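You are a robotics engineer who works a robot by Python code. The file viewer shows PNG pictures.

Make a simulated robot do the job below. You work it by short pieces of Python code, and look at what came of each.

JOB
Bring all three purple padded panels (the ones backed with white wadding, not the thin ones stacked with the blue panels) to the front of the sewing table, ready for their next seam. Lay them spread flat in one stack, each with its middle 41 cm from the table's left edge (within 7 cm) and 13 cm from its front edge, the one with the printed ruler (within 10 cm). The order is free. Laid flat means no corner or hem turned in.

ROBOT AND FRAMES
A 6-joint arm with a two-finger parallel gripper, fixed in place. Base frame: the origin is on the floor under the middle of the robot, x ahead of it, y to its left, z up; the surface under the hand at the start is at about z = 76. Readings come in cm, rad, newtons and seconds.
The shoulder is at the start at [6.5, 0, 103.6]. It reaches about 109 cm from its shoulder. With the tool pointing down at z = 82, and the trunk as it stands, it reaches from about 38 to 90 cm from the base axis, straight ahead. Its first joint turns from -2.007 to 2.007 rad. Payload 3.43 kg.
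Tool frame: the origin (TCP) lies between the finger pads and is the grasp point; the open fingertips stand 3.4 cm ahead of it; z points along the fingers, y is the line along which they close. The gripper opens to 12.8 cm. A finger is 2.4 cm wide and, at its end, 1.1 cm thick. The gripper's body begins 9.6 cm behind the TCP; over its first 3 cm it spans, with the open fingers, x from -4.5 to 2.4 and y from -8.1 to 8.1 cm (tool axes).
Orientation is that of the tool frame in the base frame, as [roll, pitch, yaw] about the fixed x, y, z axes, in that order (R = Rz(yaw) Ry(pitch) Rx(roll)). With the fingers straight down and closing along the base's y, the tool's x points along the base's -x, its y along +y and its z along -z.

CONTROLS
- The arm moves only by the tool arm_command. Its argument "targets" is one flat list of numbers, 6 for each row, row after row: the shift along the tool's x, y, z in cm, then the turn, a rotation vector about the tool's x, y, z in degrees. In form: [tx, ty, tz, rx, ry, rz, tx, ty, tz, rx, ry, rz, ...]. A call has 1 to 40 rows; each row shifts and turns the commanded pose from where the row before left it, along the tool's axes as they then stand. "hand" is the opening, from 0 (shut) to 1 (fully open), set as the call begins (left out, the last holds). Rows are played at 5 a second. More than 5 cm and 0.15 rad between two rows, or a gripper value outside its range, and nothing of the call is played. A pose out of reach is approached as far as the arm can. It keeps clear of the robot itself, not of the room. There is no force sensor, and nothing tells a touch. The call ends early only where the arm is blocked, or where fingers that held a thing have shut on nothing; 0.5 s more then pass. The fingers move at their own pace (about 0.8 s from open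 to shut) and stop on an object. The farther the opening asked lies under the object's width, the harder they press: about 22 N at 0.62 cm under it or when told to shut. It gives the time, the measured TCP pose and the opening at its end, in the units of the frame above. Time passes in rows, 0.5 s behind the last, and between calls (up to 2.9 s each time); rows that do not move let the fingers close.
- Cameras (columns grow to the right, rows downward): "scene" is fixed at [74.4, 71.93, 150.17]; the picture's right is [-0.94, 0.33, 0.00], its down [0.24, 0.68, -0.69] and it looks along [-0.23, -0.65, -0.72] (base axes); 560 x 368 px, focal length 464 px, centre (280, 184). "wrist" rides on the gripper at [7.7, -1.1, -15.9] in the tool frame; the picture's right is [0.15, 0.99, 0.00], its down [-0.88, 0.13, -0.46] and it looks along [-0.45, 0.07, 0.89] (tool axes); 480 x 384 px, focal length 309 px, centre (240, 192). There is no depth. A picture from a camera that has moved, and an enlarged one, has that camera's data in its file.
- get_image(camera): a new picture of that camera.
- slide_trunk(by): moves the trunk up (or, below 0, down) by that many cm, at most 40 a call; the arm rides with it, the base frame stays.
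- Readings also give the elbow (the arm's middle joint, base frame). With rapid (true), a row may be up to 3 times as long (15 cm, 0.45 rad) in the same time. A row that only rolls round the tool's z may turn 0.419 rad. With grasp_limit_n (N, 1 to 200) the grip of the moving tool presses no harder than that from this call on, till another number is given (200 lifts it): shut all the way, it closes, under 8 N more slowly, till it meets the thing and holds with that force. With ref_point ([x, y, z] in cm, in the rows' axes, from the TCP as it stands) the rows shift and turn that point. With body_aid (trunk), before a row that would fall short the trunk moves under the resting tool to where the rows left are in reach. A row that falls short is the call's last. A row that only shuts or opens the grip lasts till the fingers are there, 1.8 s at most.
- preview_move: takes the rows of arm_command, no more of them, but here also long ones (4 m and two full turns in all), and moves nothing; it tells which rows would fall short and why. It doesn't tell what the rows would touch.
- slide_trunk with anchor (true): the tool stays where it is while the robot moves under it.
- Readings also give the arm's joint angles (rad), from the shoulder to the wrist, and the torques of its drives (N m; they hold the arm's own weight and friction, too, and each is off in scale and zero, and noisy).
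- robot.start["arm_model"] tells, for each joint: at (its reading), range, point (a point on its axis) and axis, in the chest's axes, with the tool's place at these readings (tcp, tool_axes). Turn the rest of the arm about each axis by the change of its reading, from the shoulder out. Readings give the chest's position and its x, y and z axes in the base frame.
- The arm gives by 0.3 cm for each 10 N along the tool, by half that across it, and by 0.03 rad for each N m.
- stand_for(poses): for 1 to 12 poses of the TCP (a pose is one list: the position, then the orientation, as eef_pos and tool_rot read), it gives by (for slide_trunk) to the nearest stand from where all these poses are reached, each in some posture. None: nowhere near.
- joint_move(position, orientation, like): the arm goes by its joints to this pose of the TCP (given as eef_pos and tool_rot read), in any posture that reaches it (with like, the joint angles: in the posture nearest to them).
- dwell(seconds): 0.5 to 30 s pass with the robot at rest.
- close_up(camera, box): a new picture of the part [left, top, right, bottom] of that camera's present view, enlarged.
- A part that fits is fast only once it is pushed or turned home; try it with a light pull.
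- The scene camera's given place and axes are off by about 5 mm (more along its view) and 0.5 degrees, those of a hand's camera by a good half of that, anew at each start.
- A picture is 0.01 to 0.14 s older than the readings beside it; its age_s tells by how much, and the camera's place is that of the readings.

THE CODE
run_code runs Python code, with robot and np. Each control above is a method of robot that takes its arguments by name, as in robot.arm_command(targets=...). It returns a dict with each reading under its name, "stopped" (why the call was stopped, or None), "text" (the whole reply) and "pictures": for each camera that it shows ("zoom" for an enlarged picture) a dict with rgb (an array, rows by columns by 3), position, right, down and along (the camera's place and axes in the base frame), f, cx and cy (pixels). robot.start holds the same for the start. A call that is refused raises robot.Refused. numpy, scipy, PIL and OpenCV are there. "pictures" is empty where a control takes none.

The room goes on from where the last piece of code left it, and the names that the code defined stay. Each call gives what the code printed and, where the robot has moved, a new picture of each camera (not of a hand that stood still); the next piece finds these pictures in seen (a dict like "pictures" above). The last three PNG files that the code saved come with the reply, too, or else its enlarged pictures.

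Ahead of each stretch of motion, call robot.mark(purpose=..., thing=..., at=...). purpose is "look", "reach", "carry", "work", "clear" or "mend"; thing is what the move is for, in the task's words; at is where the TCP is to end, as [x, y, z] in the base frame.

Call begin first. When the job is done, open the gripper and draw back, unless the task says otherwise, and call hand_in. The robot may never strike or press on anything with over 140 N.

Request:
begin()

```text
The code runs in /workdir/runs/start0.
t: 0.0
eef_pos: [56.13, 9.09, 103.67]
tool_rot: [3.141, -0.001, -3.142]
opening: 12.79
joint angles: [-0.183, 0.171, 0.0, 1.876, 0.0, 1.094, 0.183]
joint torques: [-0.99, -17.62, -2.29, -12.08, -0.19, -0.17, -0.08]
elbow: [17.52, 1.71, 144.35]
trunk travel left (down, up): [-55.1, 23.9]
chest position: [6.55, -0.09, 103.51]
chest axes: [[1.0, -0.0002, 0.0], [0.0002, 1.0, 0.0], [0.0, 0.0, 1.0]]
at 0 s; pictures: scene, wrist
```

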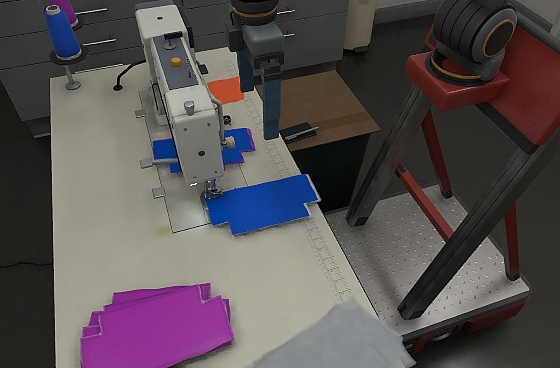

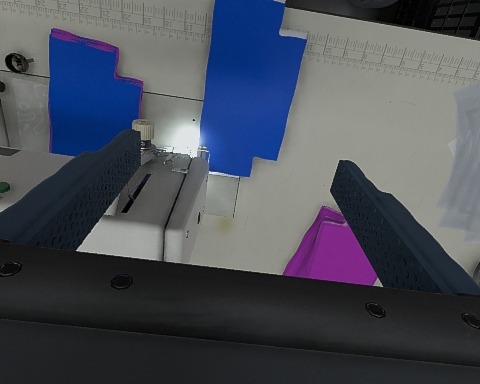

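```python
import numpy as np, cv2
from PIL import Image
print(robot.start.keys())
print(robot.start['arm_model'])
for k,p in robot.start['pictures'].items():
    print(k,{a:b for a,b in p.items() if a!='rgb'})
r=robot.close_up(camera='scene',box=[60,260,260,368])
print(r['text'])
r=robot.close_up(camera='scene',box=[220,250,430,368])
r=robot.close_up(camera='scene',box=[130,100,340,250])
```

```text
dict_keys(['stopped', 'text', 't', 'eef_pos', 'tool_rot', 'opening', 'joint angles', 'joint torques', 'elbow', 'trunk travel left (down, up)', 'chest position', 'chest axes', 'pictures', 'arm_model'])
{'at': [-0.18256, 0.17139, 0.0, 1.87571, 0.0, 1.09432, 0.18274], 'range': [[-1.95477, 1.95477], [-0.31416, 2.70526], [0.0, 0.0], [0.03491, 2.56563], [-2.86234, 2.86234], [-2.00713, 2.00713], [-3.00197, 3.00197]], 'point': [[0.0, 0.0, -9.99], [0.0, 0.0, 0.01], [2.11, 0.39, 12.43], [11.02, 2.03, 40.69], [24.62, 4.54, 38.18], [49.58, 9.15, 25.08], [49.58, 9.15, 18.08]], 'axis': [[0.0, 0.0, -1.0], [-0.1815, 0.9834, 0.0], [0.0, 0.0, 0.0], [-0.1815, 0.9834, 0.0], [0.8739, 0.1613, -0.4586], [-0.1816, 0.9834, 0.0], [0.0001, 0.0, -1.0]], 'slides': [False, False, False, False, False, False, False], 'tcp': [49.58, 9.15, -0.02], 'tool_axes': [[-1.0, 0.0002, -0.0001], [0.0002, 1.0, 0.0], [0.0001, 0.0, -1.0]]}
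scene {'position': array([ 74.4 ,  71.93, 150.17]), 'right': array([-0.9443,  0.3292,  0.    ]), 'down': array([ 0.2378,  0.682 , -0.6917]), 'along': array([-0.2277, -0.6531, -0.7222]), 'f': 463.8, 'cx': 280.0, 'cy': 184.0, 'age_s': 0.052}
wrist {'position': array([ 48.44,   8.05, 119.63]), 'right': array([-1.466e-01,  9.892e-01, -5.000e-04]), 'down': array([0.8808, 0.1308, 0.4551]), 'along': array([ 0.4503,  0.0663, -0.8904]), 'f': 309.2, 'cx': 240.0, 'cy': 192.0, 'age_s': 0.024}
2.80 times; it has an f, cx and cy of its own
at 0 s; pictures: 002_zoom.png, 003_zoom.png, 004_zoom.png
```

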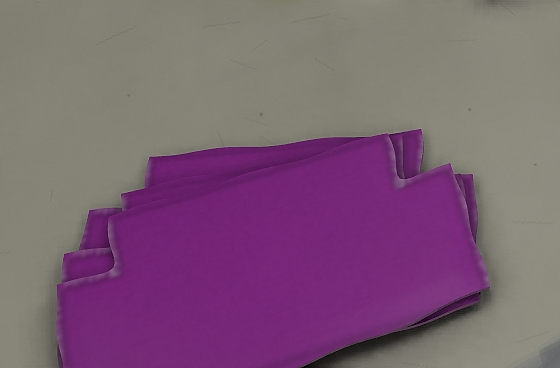

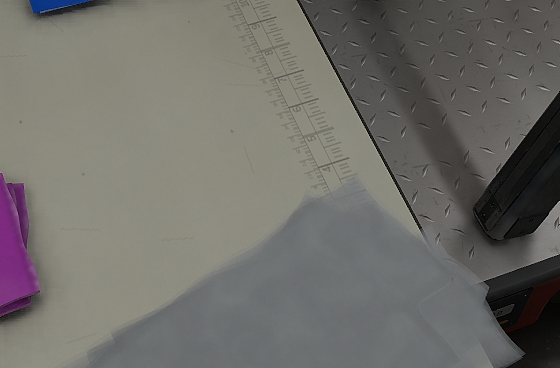

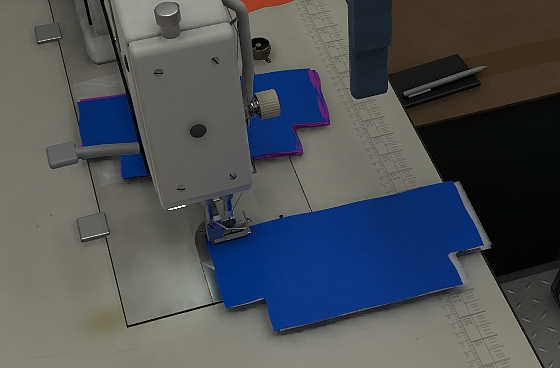

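```python
def ray(p,u,v):
    return np.array(p['along'])+np.array(p['right'])*(u-p['cx'])/p['f']+np.array(p['down'])*(v-p['cy'])/p['f']
def hit(p,u,v,z=76):
    d=ray(p,u,v);o=np.array(p['position']);return o+d*(z-o[2])/d[2]
def proj(p,P):
    d=np.asarray(P,float)-np.array(p['position']);w=d@np.array(p['along'])
    return np.stack([p['cx']+p['f']*(d@np.array(p['right']))/w,p['cy']+p['f']*(d@np.array(p['down']))/w],-1)
def ortho(p,x0,x1,y0,y1,z=76,s=10,grid=10,name=None):
    xs=np.arange(x1,x0,-1/s);ys=np.arange(y1,y0,-1/s)
    X,Y=np.meshgrid(xs,ys,indexing='ij')
    P=np.stack([X,Y,np.full_like(X,z)],-1)
    uv=proj(p,P).astype(np.float32)
    im=cv2.remap(np.ascontiguousarray(p['rgb']),uv[...,0]-.5,uv[...,1]-.5,cv2.INTER_CUBIC)
    if grid:
        for x in np.arange(np.ceil(x0/grid)*grid,x1,grid):
            r=int((x1-x)*s);cv2.line(im,(0,r),(im.shape[1],r),(255,255,0),1);cv2.putText(im,'%d'%x,(2,r-2),0,.4,(255,255,0))
        for y in np.arange(np.ceil(y0/grid)*grid,y1,grid):
            c=int((y1-y)*s);cv2.line(im,(c,0),(c,im.shape[0]),(255,255,0),1);cv2.putText(im,'%d'%y,(c+2,12),0,.4,(255,255,0))
    if name: Image.fromarray(im).save(name)
    return im
S=robot.start['pictures']['scene'];W=robot.start['pictures']['wrist']
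ortho(S,25,110,-30,75,s=8,name='os.png');ortho(W,25,110,-30,75,s=8,name='ow.png')
r=robot.close_up(camera='wrist',box=[280,0,480,290])
Image.fromarray(r['pictures']['zoom']['rgb']).save('z.png')
```

```text
at 0 s; pictures: os.png, ow.png, z.png
```

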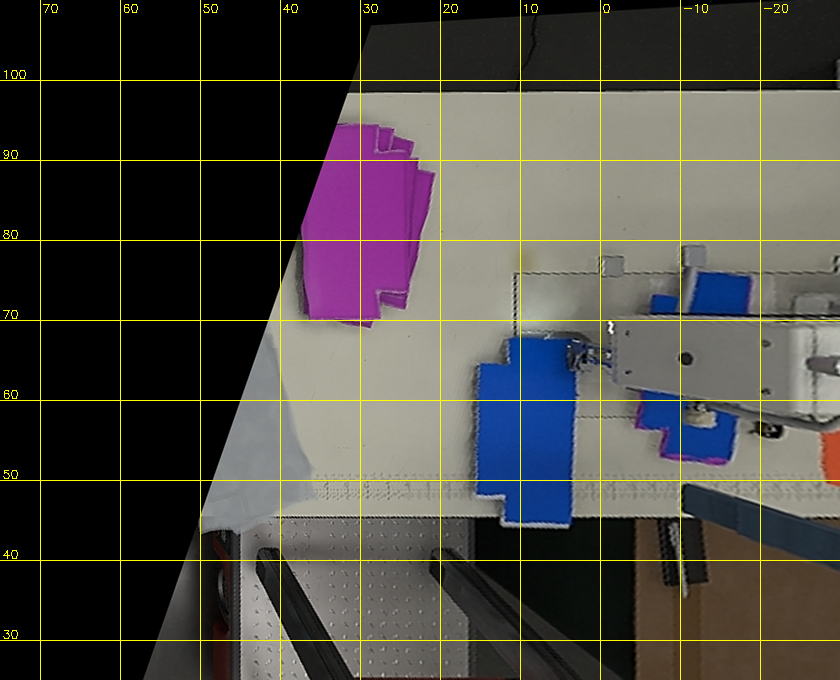

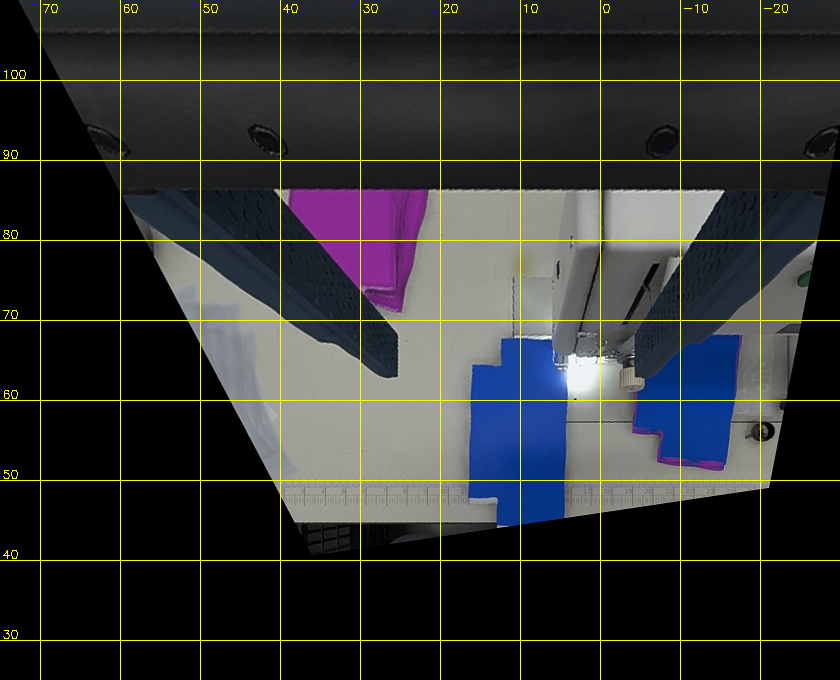

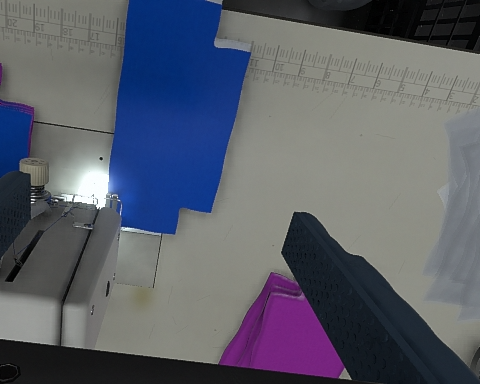

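```python
print(hit(S,50,78),hit(S,225,48))
Z=[]
for b in ([170,270,264,332],[170,306,264,368],[66,280,160,342]):
    Z.append(robot.close_up(camera='scene',box=b)['pictures']['zoom'])
```

```text
[ 98.88602403 -55.89798602  76.        ] [ 47.91651963 -55.47099018  76.        ]
at 0 s; pictures: 006_zoom.png, 007_zoom.png, 008_zoom.png
```

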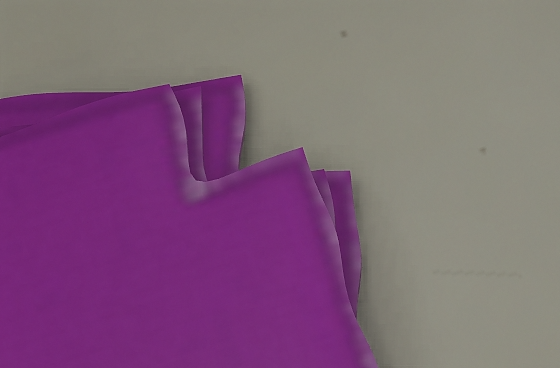

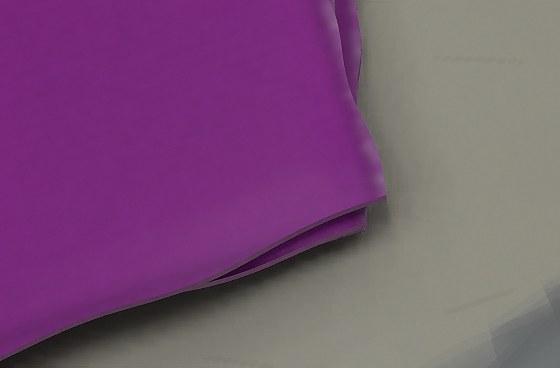

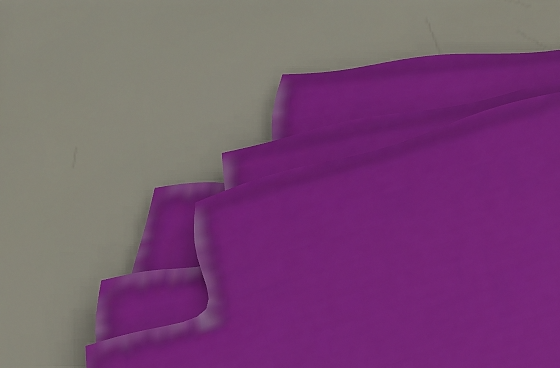

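```python
ZW=[]
for b in ([280,200,390,288],[380,70,480,300],[300,10,480,100]):
    ZW.append(robot.close_up(camera='wrist',box=b)['pictures']['zoom'])
```

```text
at 0 s; pictures: 009_zoom.png, 010_zoom.png, 011_zoom.png
```

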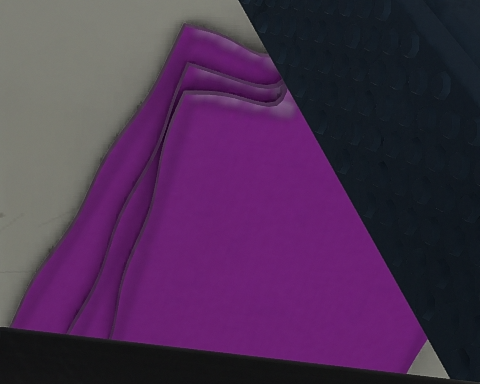

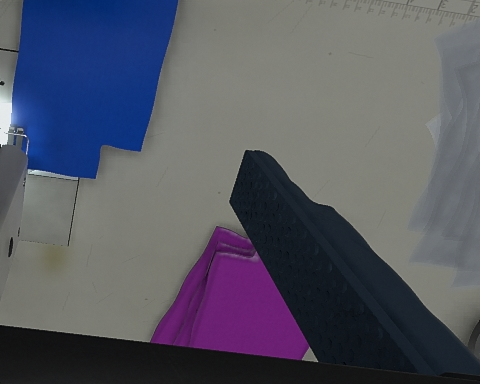

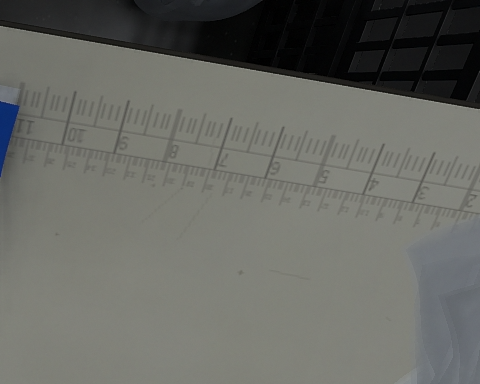

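```python
def tri(*obs):
    A=np.zeros((3,3));b=np.zeros(3);L=[]
    for p,u,v in obs:
        d=ray(p,u,v);d/=np.linalg.norm(d);M=np.eye(3)-np.outer(d,d);A+=M;b+=M@p['position'];L.append((M,p['position']))
    X=np.linalg.solve(A,b)
    return X.round(2),[round(float(np.linalg.norm(M@(X-o))),2) for M,o in L]
print('top',tri((Z[0],170,85),(ZW[0],183,91)))
print('mid',tri((Z[0],201,86),(ZW[0],187,61)))
print('bot',tri((Z[0],241,75),(ZW[0],184,24)))
a=robot.close_up(camera='scene',box=[155,175,249,237])['pictures']['zoom']
b=robot.close_up(camera='wrist',box=[150,130,290,242])['pictures']['zoom']
c=robot.close_up(camera='scene',box=[110,60,290,210])['pictures']['zoom']
```

```text
top (array([73.34, 24.98, 77.27]), [0.24, 0.24])
mid (array([72.41, 24.98, 76.71]), [0.28, 0.28])
bot (array([71.15, 24.66, 76.19]), [0.27, 0.27])
at 0 s; pictures: 012_zoom.png, 013_zoom.png, 014_zoom.png
```

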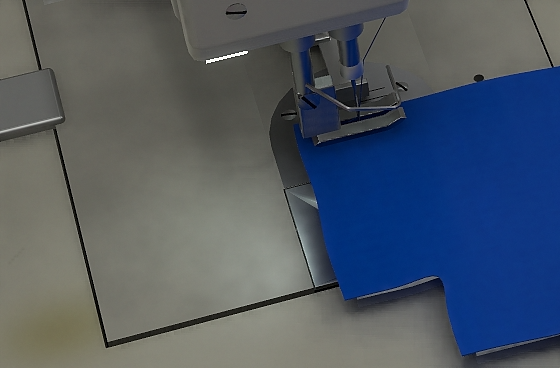

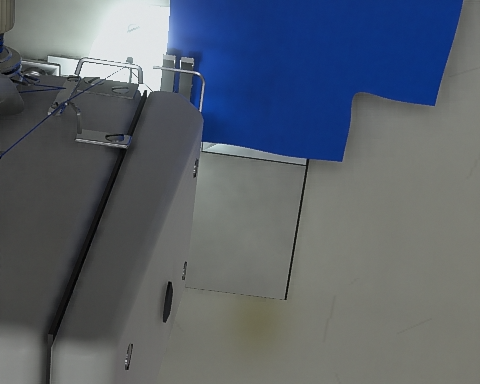

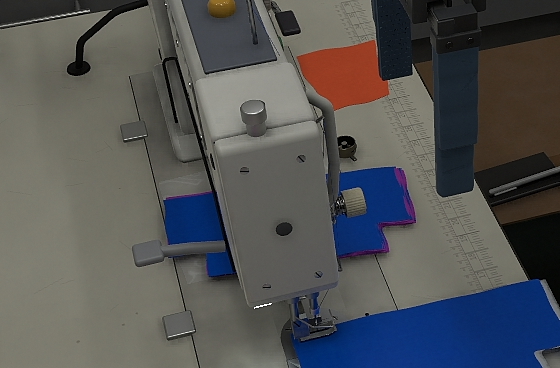

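```python
print('plate corner',tri((a,107,346),(b,286,299)))
print('blue corner',tri((a,344,300),(b,342,161)),tri((a,462,355),(b,435,105)))
print('head plug',tri((c,284,229),(b,168,301)))
print('spot',tri((Z[0],344,34),(b,331,320)))
from scipy.spatial.transform import Rotation as Rot, Slerp
def Rof(rpy): return Rot.from_euler('xyz',rpy)
R0=Rot.from_matrix(np.diag([-1.,1,-1]))
cur={'p':np.array(robot.start['eef_pos'],float),'R':Rof(robot.start['tool_rot'])}
def rows_for(poses,p=None,R=None):
    p=cur['p'] if p is None else p;R=cur['R'] if R is None else R
    out=[]
    for q,Q in poses:
        q=np.array(q,float)
        out+=list(R.inv().apply(q-p))+list(np.degrees((R.inv()*Q).as_rotvec()));p,R=q,Q
    return [float(x) for x in out]
for name,p,pts in [('Z0',Z[0],[(170,85,77.3),(195,181,77.3),(302,148,77.3),(325,170,76.7),(350,171,76.2)]),('Z1',Z[1],[(386,198,77.4),(366,210,76.7),(365,230,76.2),(0,358,77.)]),('Z2',Z[2],[(283,74,76.2),(222,153,76.7),(196,203,77.3),(155,188,76.2),(101,280,76.7),(86,346,77.3)])]:
    for u,v,z in pts: print(name,u,v,hit(p,u,v,z).round(1))
print(robot.preview_move(targets=rows_for([([66,28,97],R0),([76,31,80],R0)]))['text'])
print(robot.preview_move(targets=rows_for([([66,28,97],R0),([81,31,80],R0),([56,27,80],R0),([46,27,80],R0)]))['text'])
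```

```text
plate corner (array([75.67, 10.79, 75.82]), [0.26, 0.26])
blue corner (array([67.66, 12.21, 76.71]), [0.29, 0.29]) (array([64.46, 15.77, 76.69]), [0.3, 0.3])
head plug (array([66.93,  6.12, 90.93]), [0.2, 0.2])
spot (array([71.84, 17.22, 73.92]), [6.23, 6.23])
Z0 170 85 [73.5 24.8 77.3]
Z0 195 181 [73.5 28.3 77.3]
Z0 302 148 [70.3 28.3 77.3]
Z0 325 170 [69.8 28.8 76.7]
Z0 350 171 [69.1 28.8 76.2]
Z1 386 198 [70.1 37.1 77.4]
Z1 366 210 [70.7 36.9 76.7]
Z1 365 230 [70.8 37.2 76.2]
Z1 0 358 [81.  37.8 77. ]
Z2 283 74 [88.4 20.7 76.2]
Z2 222 153 [90.2 23.2 76.7]
Z2 196 203 [90.9 25.  77.3]
Z2 155 188 [92.3 23.4 76.2]
Z2 101 280 [93.8 26.2 76.7]
Z2 86 346 [94.1 28.5 77.3]
every row is in reach
every row is in reach
at 0 s; pictures: scene, wrist
```

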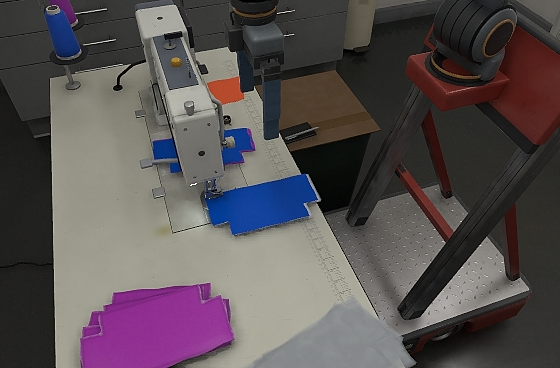

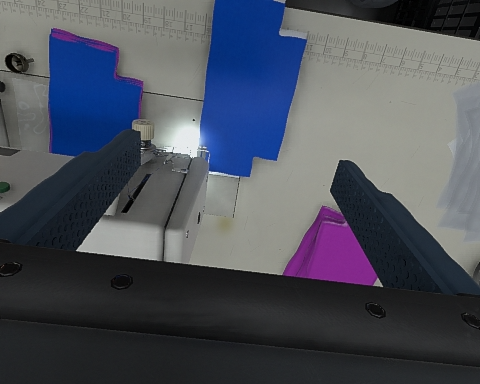

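```python
from scipy.interpolate import CubicSpline
log=[]
def path(way,R1=None,step=3.0,n=None):
    P=np.array([cur['p']]+[np.array(w,float) for w in way])
    d=np.r_[0,np.cumsum(np.linalg.norm(np.diff(P,axis=0),axis=1)+1e-6)]
    cs=CubicSpline(d,P,bc_type='natural')
    R1=cur['R'] if R1 is None else R1
    ang=(cur['R'].inv()*R1).magnitude()
    if n is None: n=max(1,int(np.ceil(max(d[-1]/step,ang/0.1))))
    t=np.arange(1,n+1)/n; s=0.4*t+0.6*(0.5-0.5*np.cos(np.pi*t))
    sl=Slerp([0,1],Rot.concatenate([cur['R'],R1]))
    return [(cs(x*d[-1]),sl(min(1,x))) for x in s]
def play(poses,**kw):
    r=robot.arm_command(targets=rows_for(poses),**kw)
    cur['p'],cur['R']=np.array(poses[-1][0],float),poses[-1][1]
    log.append(r)
    print('cmd',cur['p'].round(2),'| t',r['t'],'pos',r['eef_pos'],'rot',r['tool_rot'],'open',r['opening'],'stopped',r['stopped'])
    print('   q',r['joint angles'],'tau',r['joint torques'],'chest',r['chest position'])
    return r
robot.mark(purpose='reach',thing='stack of three purple padded panels',at=[76.5,31,80.5])
r=play(path([[61,19,102.8],[71,30,98]],R0),hand=0.5)
```

```text
cmd [71. 30. 98.] | t 2.3 pos [70.99, 30.14, 98.06] rot [-3.138, -0.004, 3.141] open 6.38 stopped None
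   q [-0.438, 0.702, 0.0, 1.206, -0.003, 1.239, 0.438] tau [-1.17, -31.38, -2.0, -12.49, 0.02, -0.19, -0.11] chest [6.55, -0.08, 103.51]
at 2 s; pictures: scene, wrist
```

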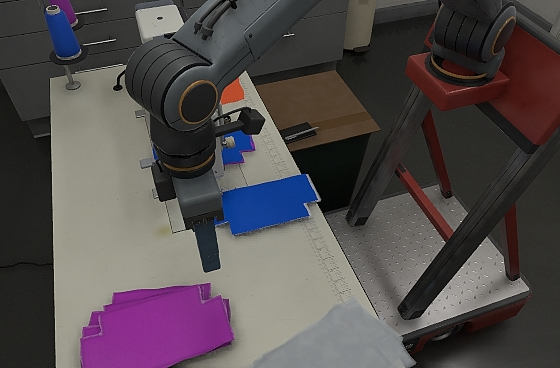

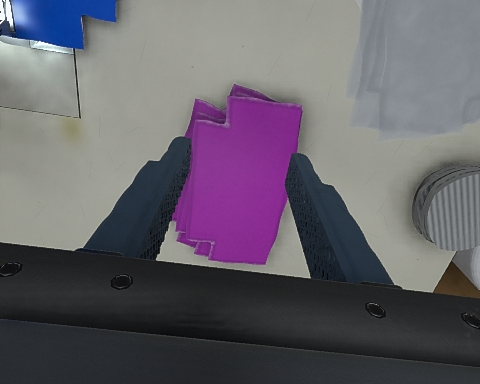

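```python
W1=robot.get_image(camera='wrist')['pictures']['wrist']
print('left edge',hit(W1,434,291,75.9),hit(W1,456,252,75.9))
z1=robot.close_up(camera='wrist',box=[180,70,310,174])['pictures']['zoom']
z2=robot.close_up(camera='wrist',box=[160,175,290,279])['pictures']['zoom']
ortho(W1,55,105,5,75,z=76,s=12,grid=5,name='ow.png')
Image.fromarray(z1['rgb']).save('z1.png');Image.fromarray(z2['rgb']).save('z2.png')
print(tri((W1,79.5,117.5),(b,286,299)),tri((W1,79.5,117.5),(a,107,346)))
```

```text
left edge [95.81881722 66.06265527 75.9       ] [87.75613423 65.97119283 75.9       ]
(array([75.11, 10.91, 76.24]), [0.04, 0.04]) (array([75.7 , 10.08, 74.91]), [0.27, 0.27])
at 2 s; pictures: ow.png, z1.png, z2.png
```

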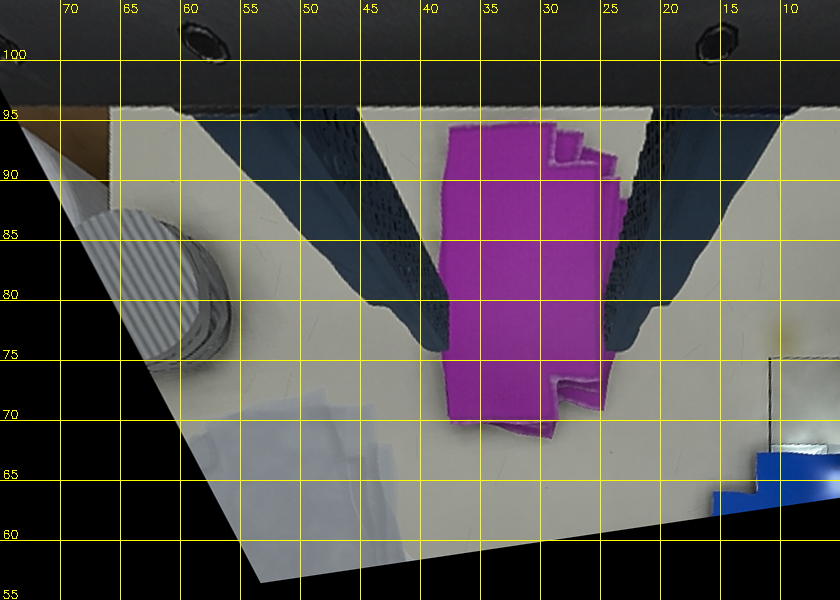

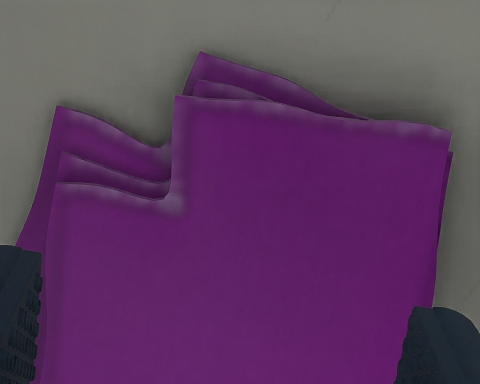

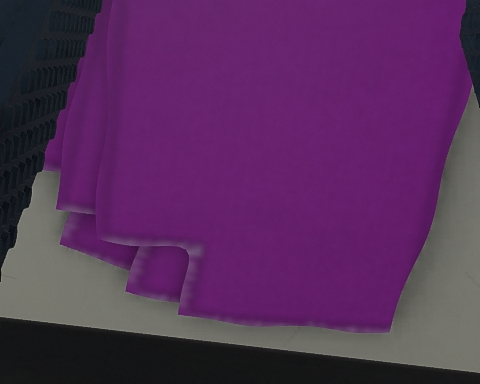

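```python
robot.mark(purpose='reach',thing='stack of three purple padded panels',at=[76.5,30.6,80.5])
ps=path([[75,30.5,89],[76.5,30.6,82.0]],R0)+[(np.array([76.5,30.6,z]),R0) for z in (81.1,80.5)]
r=play(ps)
z1=robot.close_up(camera='scene',box=[140,262,260,341])['pictures']['zoom']
z2=robot.close_up(camera='wrist',box=[120,40,360,232])['pictures']['zoom']
```

```text
cmd [76.5 30.6 80.5] | t 4.4 pos [76.35, 30.66, 80.47] rot [-3.139, 0.0, 3.14] open 6.4 stopped None
   q [-0.414, 1.011, 0.0, 1.066, -0.003, 1.065, 0.415] tau [-0.92, -33.76, -1.94, -11.48, -0.08, -0.18, -0.09] chest [6.55, -0.08, 103.51]
at 4 s; pictures: scene, wrist, 024_zoom.png, 025_zoom.png
```

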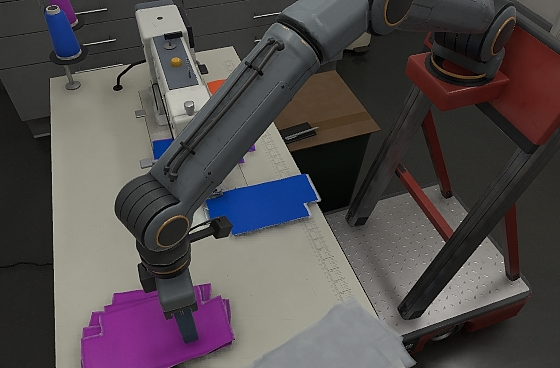

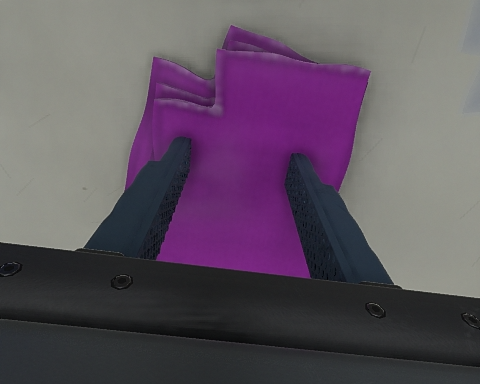

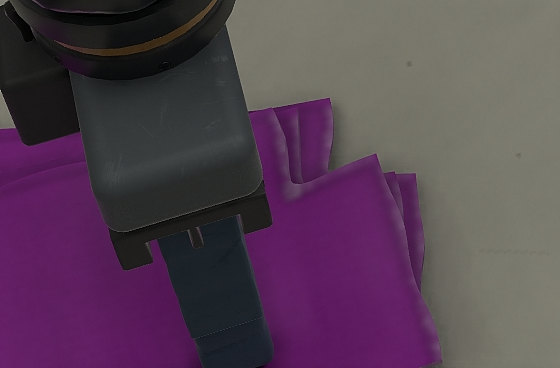

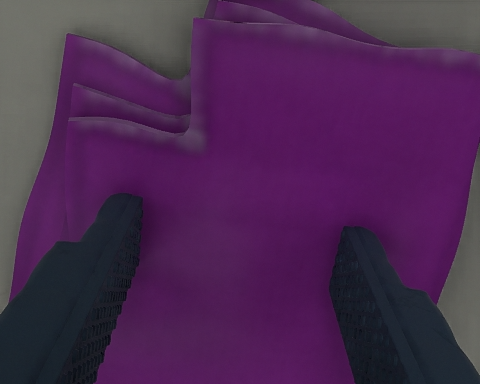

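```python
W2=robot.get_image(camera='wrist')['pictures']['wrist']
print('bot',tri((W2,153.3,57),(ZW[0],184,24)),tri((W2,153.3,57),(W1,180+57*130/480,70+105*130/480)))
print('mid',tri((W2,157,81.7),(ZW[0],187,61)))
print('top',tri((W2,154.5,98.7),(ZW[0],183,91)))
n1=robot.close_up(camera='scene',box=[170,306,264,368])['pictures']['zoom']
Image.fromarray(np.vstack([Z[1]['rgb'],n1['rgb']])).save('cmp.png')
s1=robot.close_up(camera='wrist',box=[0,90,160,218])['pictures']['zoom']
Image.fromarray(s1['rgb']).save('s1.png')
print('spot',tri((Z[0],344,34),(W2,84.5,189)))
```

```text
bot (array([70.83, 24.64, 76.41]), [0.07, 0.07]) (array([70.78, 24.71, 76.53]), [0.12, 0.12])
mid (array([72.12, 25.  , 76.85]), [0.08, 0.08])
top (array([73.05, 24.99, 77.42]), [0.04, 0.04])
spot (array([69.85, 30.83, 92.13]), [3.07, 3.07])
at 4 s; pictures: cmp.png, s1.png
```

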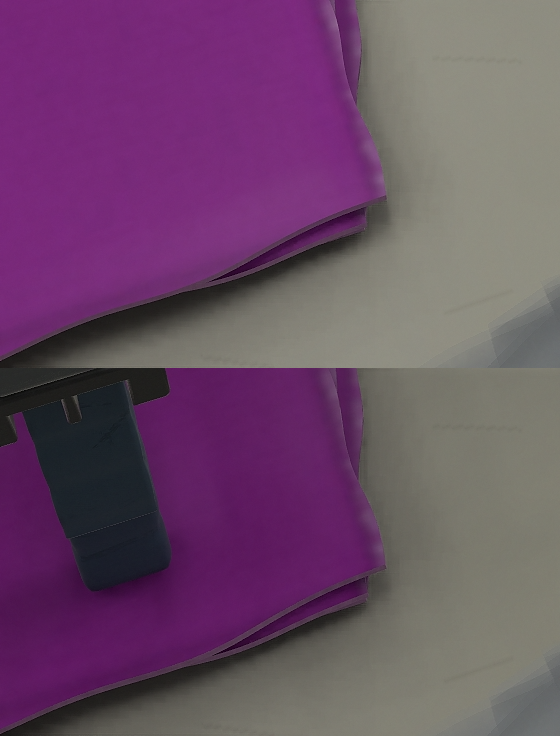

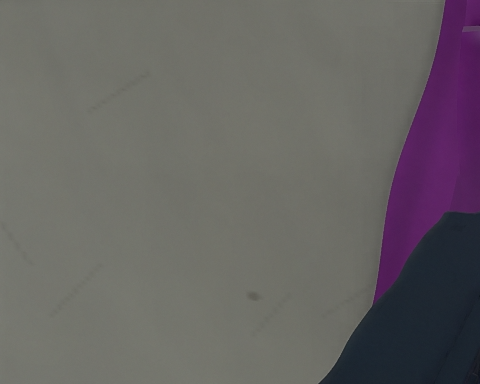

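```python
robot.mark(purpose='reach',thing='stack of three purple padded panels',at=[76.5,30.6,79.95])
r=play([(np.array([76.5,30.6,z]),R0) for z in (80.2,79.95)])
n2=robot.close_up(camera='scene',box=[170,306,264,368])['pictures']['zoom']
z2=robot.close_up(camera='wrist',box=[120,20,380,228])['pictures']['zoom']
```

```text
cmd [76.5  30.6  79.95] | t 5.0 pos [76.45, 30.65, 80.27] rot [-3.141, 0.0, 3.14] open 6.36 stopped None
   q [-0.414, 1.016, 0.0, 1.065, -0.002, 1.061, 0.414] tau [-1.04, -30.58, -2.03, -10.15, -0.11, -0.54, -0.07] chest [6.53, -0.09, 103.51]
at 5 s; pictures: scene, wrist, 031_zoom.png, 032_zoom.png
```

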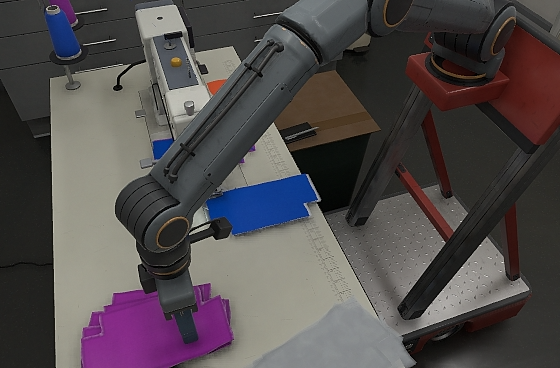

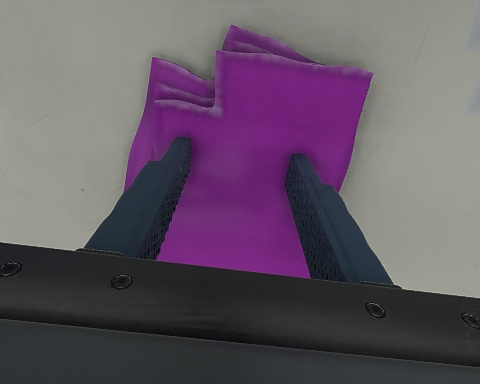

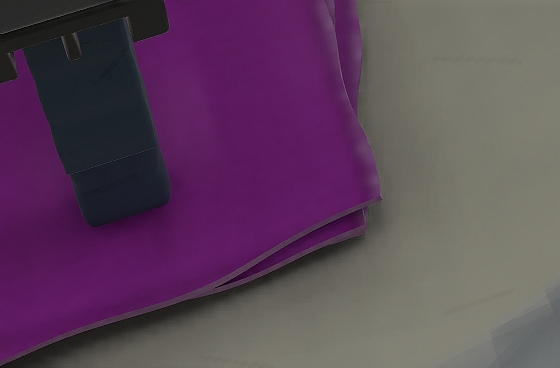

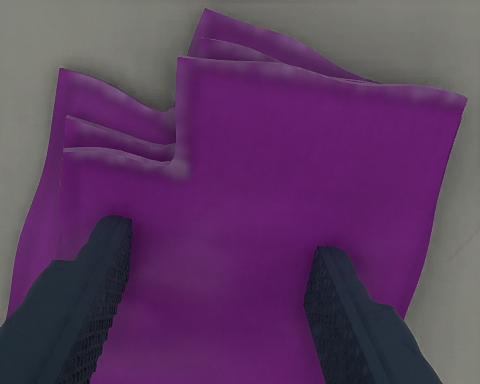

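```python
A=np.array([76.5,30.6,79.95]);B=np.array([52.5,27.0,79.95])
robot.mark(purpose='carry',thing='stack of three purple padded panels',at=[52.5,27.0,80.2])
r=play([(A+(B-A)*s,R0) for s in (0.02,0.06,0.10)])
n2=robot.close_up(camera='scene',box=[70,250,270,368])['pictures']['zoom']
z2=robot.close_up(camera='wrist',box=[120,20,380,228])['pictures']['zoom']
```

```text
cmd [74.1  30.24 79.95] | t 6.1 pos [74.09, 30.27, 80.28] rot [-3.139, 0.004, 3.14] open 6.36 stopped None
   q [-0.422, 0.951, 0.0, 1.194, -0.003, 0.995, 0.424] tau [-1.96, -29.4, -2.12, -9.38, 0.06, 0.08, 0.01] chest [6.54, -0.09, 103.51]
at 6 s; pictures: scene, wrist, 035_zoom.png, 036_zoom.png
```

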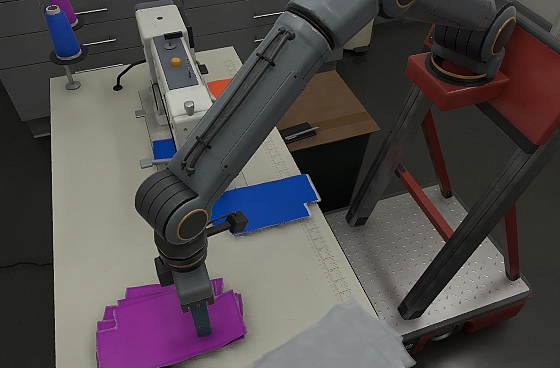

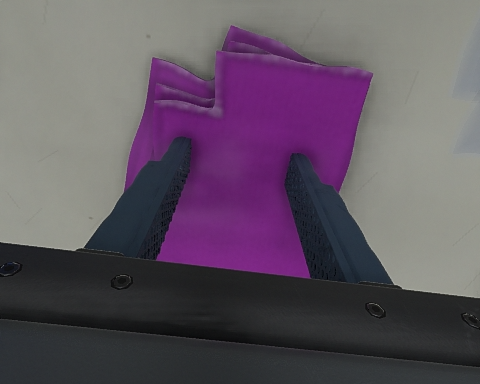

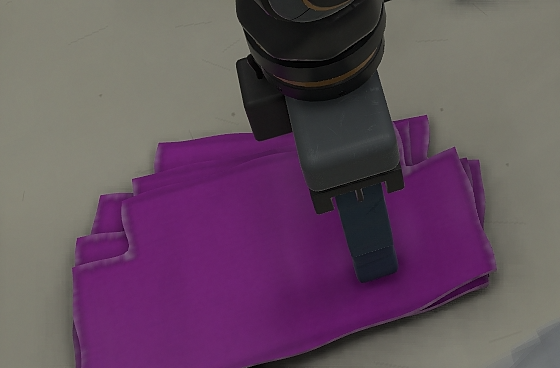

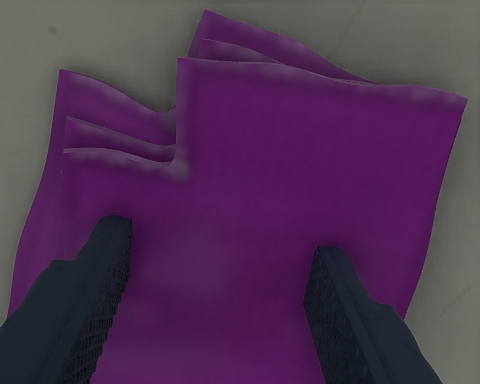

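```python
B=np.array([53.2,26.8,79.95])
ps=path([B],R0,step=1.6)
print(robot.preview_move(targets=rows_for(ps))['text'])
robot.mark(purpose='carry',thing='stack of three purple padded panels',at=[53.2,26.8,80.2])
r=play(ps)
n2=robot.close_up(camera='scene',box=[170,200,370,332])['pictures']['zoom']
z2=robot.close_up(camera='wrist',box=[100,0,400,240])['pictures']['zoom']
```

```text
every row is in reach
cmd [53.2  26.8  79.95] | t 9.3 pos [53.35, 26.9, 80.2] rot [-3.141, 0.004, 3.14] open 6.36 stopped None
   q [-0.524, 0.565, 0.0, 1.948, -0.005, 0.625, 0.525] tau [-0.8, -19.97, -1.84, -5.76, -0.07, 0.33, -0.14] chest [6.54, -0.09, 103.51]
at 9 s; pictures: scene, wrist, 040_zoom.png, 041_zoom.png
```

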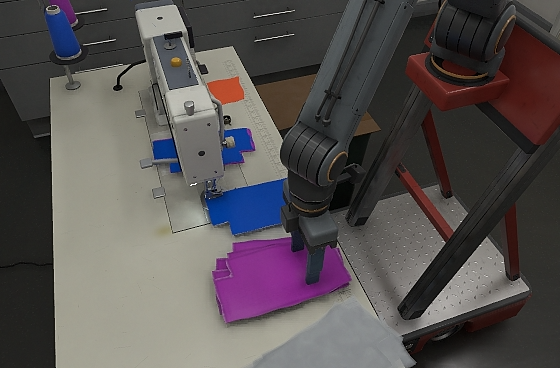

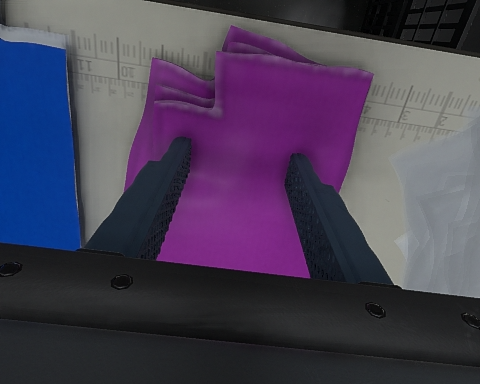

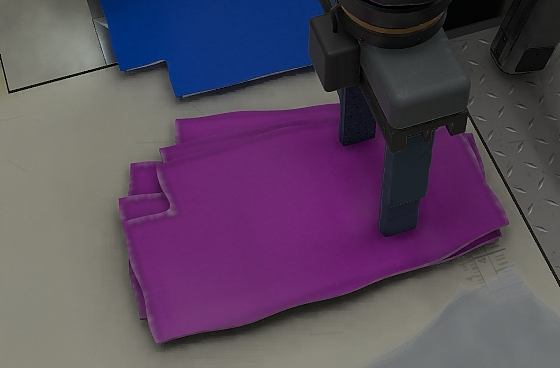

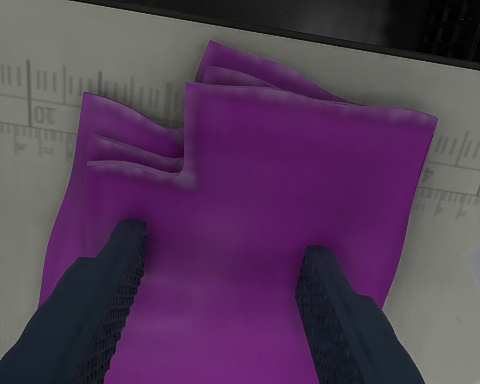

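```python
robot.mark(purpose='clear',thing='stack of three purple padded panels',at=[53.2,26.8,100])
r=play([(np.array([53.2,26.8,z]),R0) for z in (80.8,82.5,85)])
r=play(path([[53.2,26.8,100]],R0),hand=1.0)
F=robot.close_up(camera='scene',box=[190,215,370,333])['pictures']['zoom']
WF=robot.get_image(camera='wrist')['pictures']['wrist']
zz=robot.close_up(camera='wrist',box=[110,10,370,230])['pictures']['zoom']
Image.fromarray(F['rgb']).save('f.png');Image.fromarray(zz['rgb']).save('zz.png')
ortho(WF,40,80,5,50,z=76.9,s=16,grid=5,name='ow.png')
```

```text
cmd [53.2 26.8 85. ] | t 10.3 pos [53.13, 26.79, 84.85] rot [-3.139, 0.0, -3.14] open 6.38 stopped None
   q [-0.522, 0.482, 0.0, 1.941, -0.003, 0.721, 0.524] tau [-1.15, -23.57, -2.15, -10.51, -0.03, -0.02, -0.11] chest [6.56, -0.08, 103.5]
cmd [ 53.2  26.8 100. ] | t 11.8 pos [53.15, 27.05, 99.9] rot [-3.139, 0.0, -3.14] open 12.75 stopped None
   q [-0.525, 0.283, 0.0, 1.82, -0.003, 1.038, 0.525] tau [-1.26, -20.34, -1.98, -12.42, -0.05, -0.06, -0.06] chest [6.56, -0.08, 103.51]
at 12 s; pictures: scene, wrist, f.png, zz.png, ow.png
```

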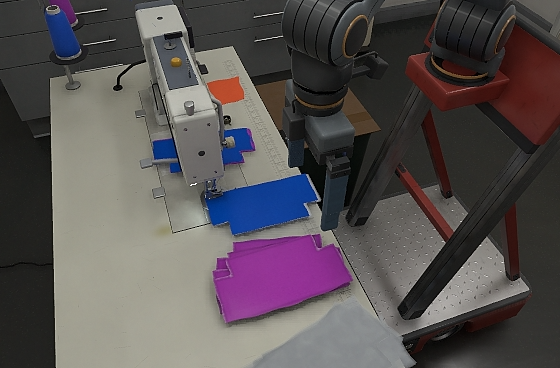

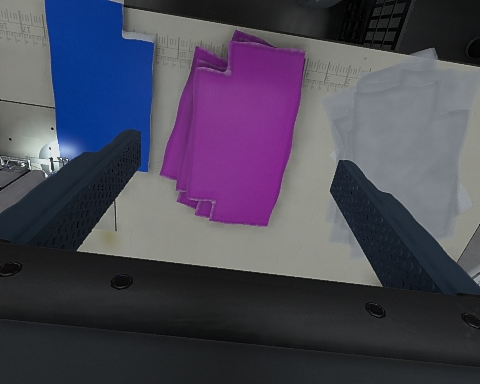

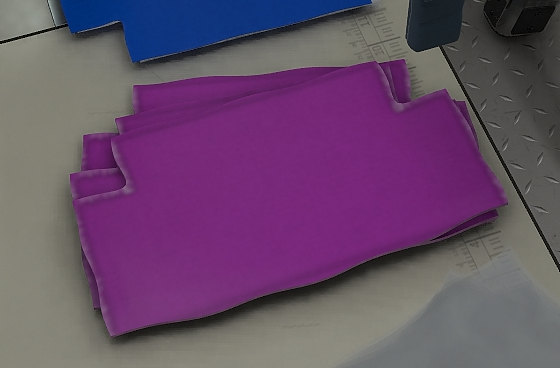

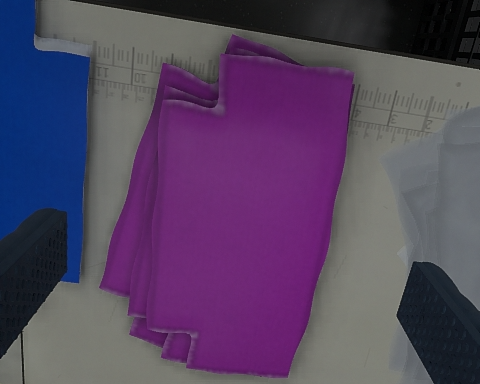

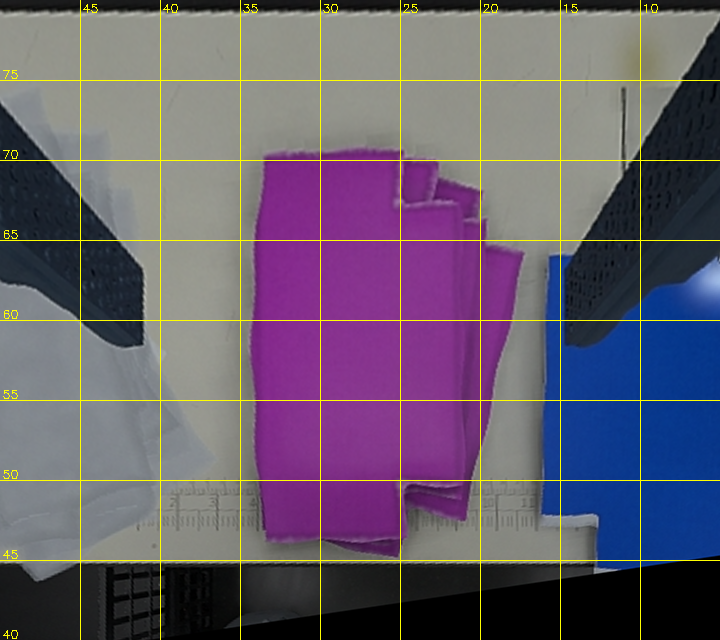

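Request:
hand_in()

```text
Handed in.
```

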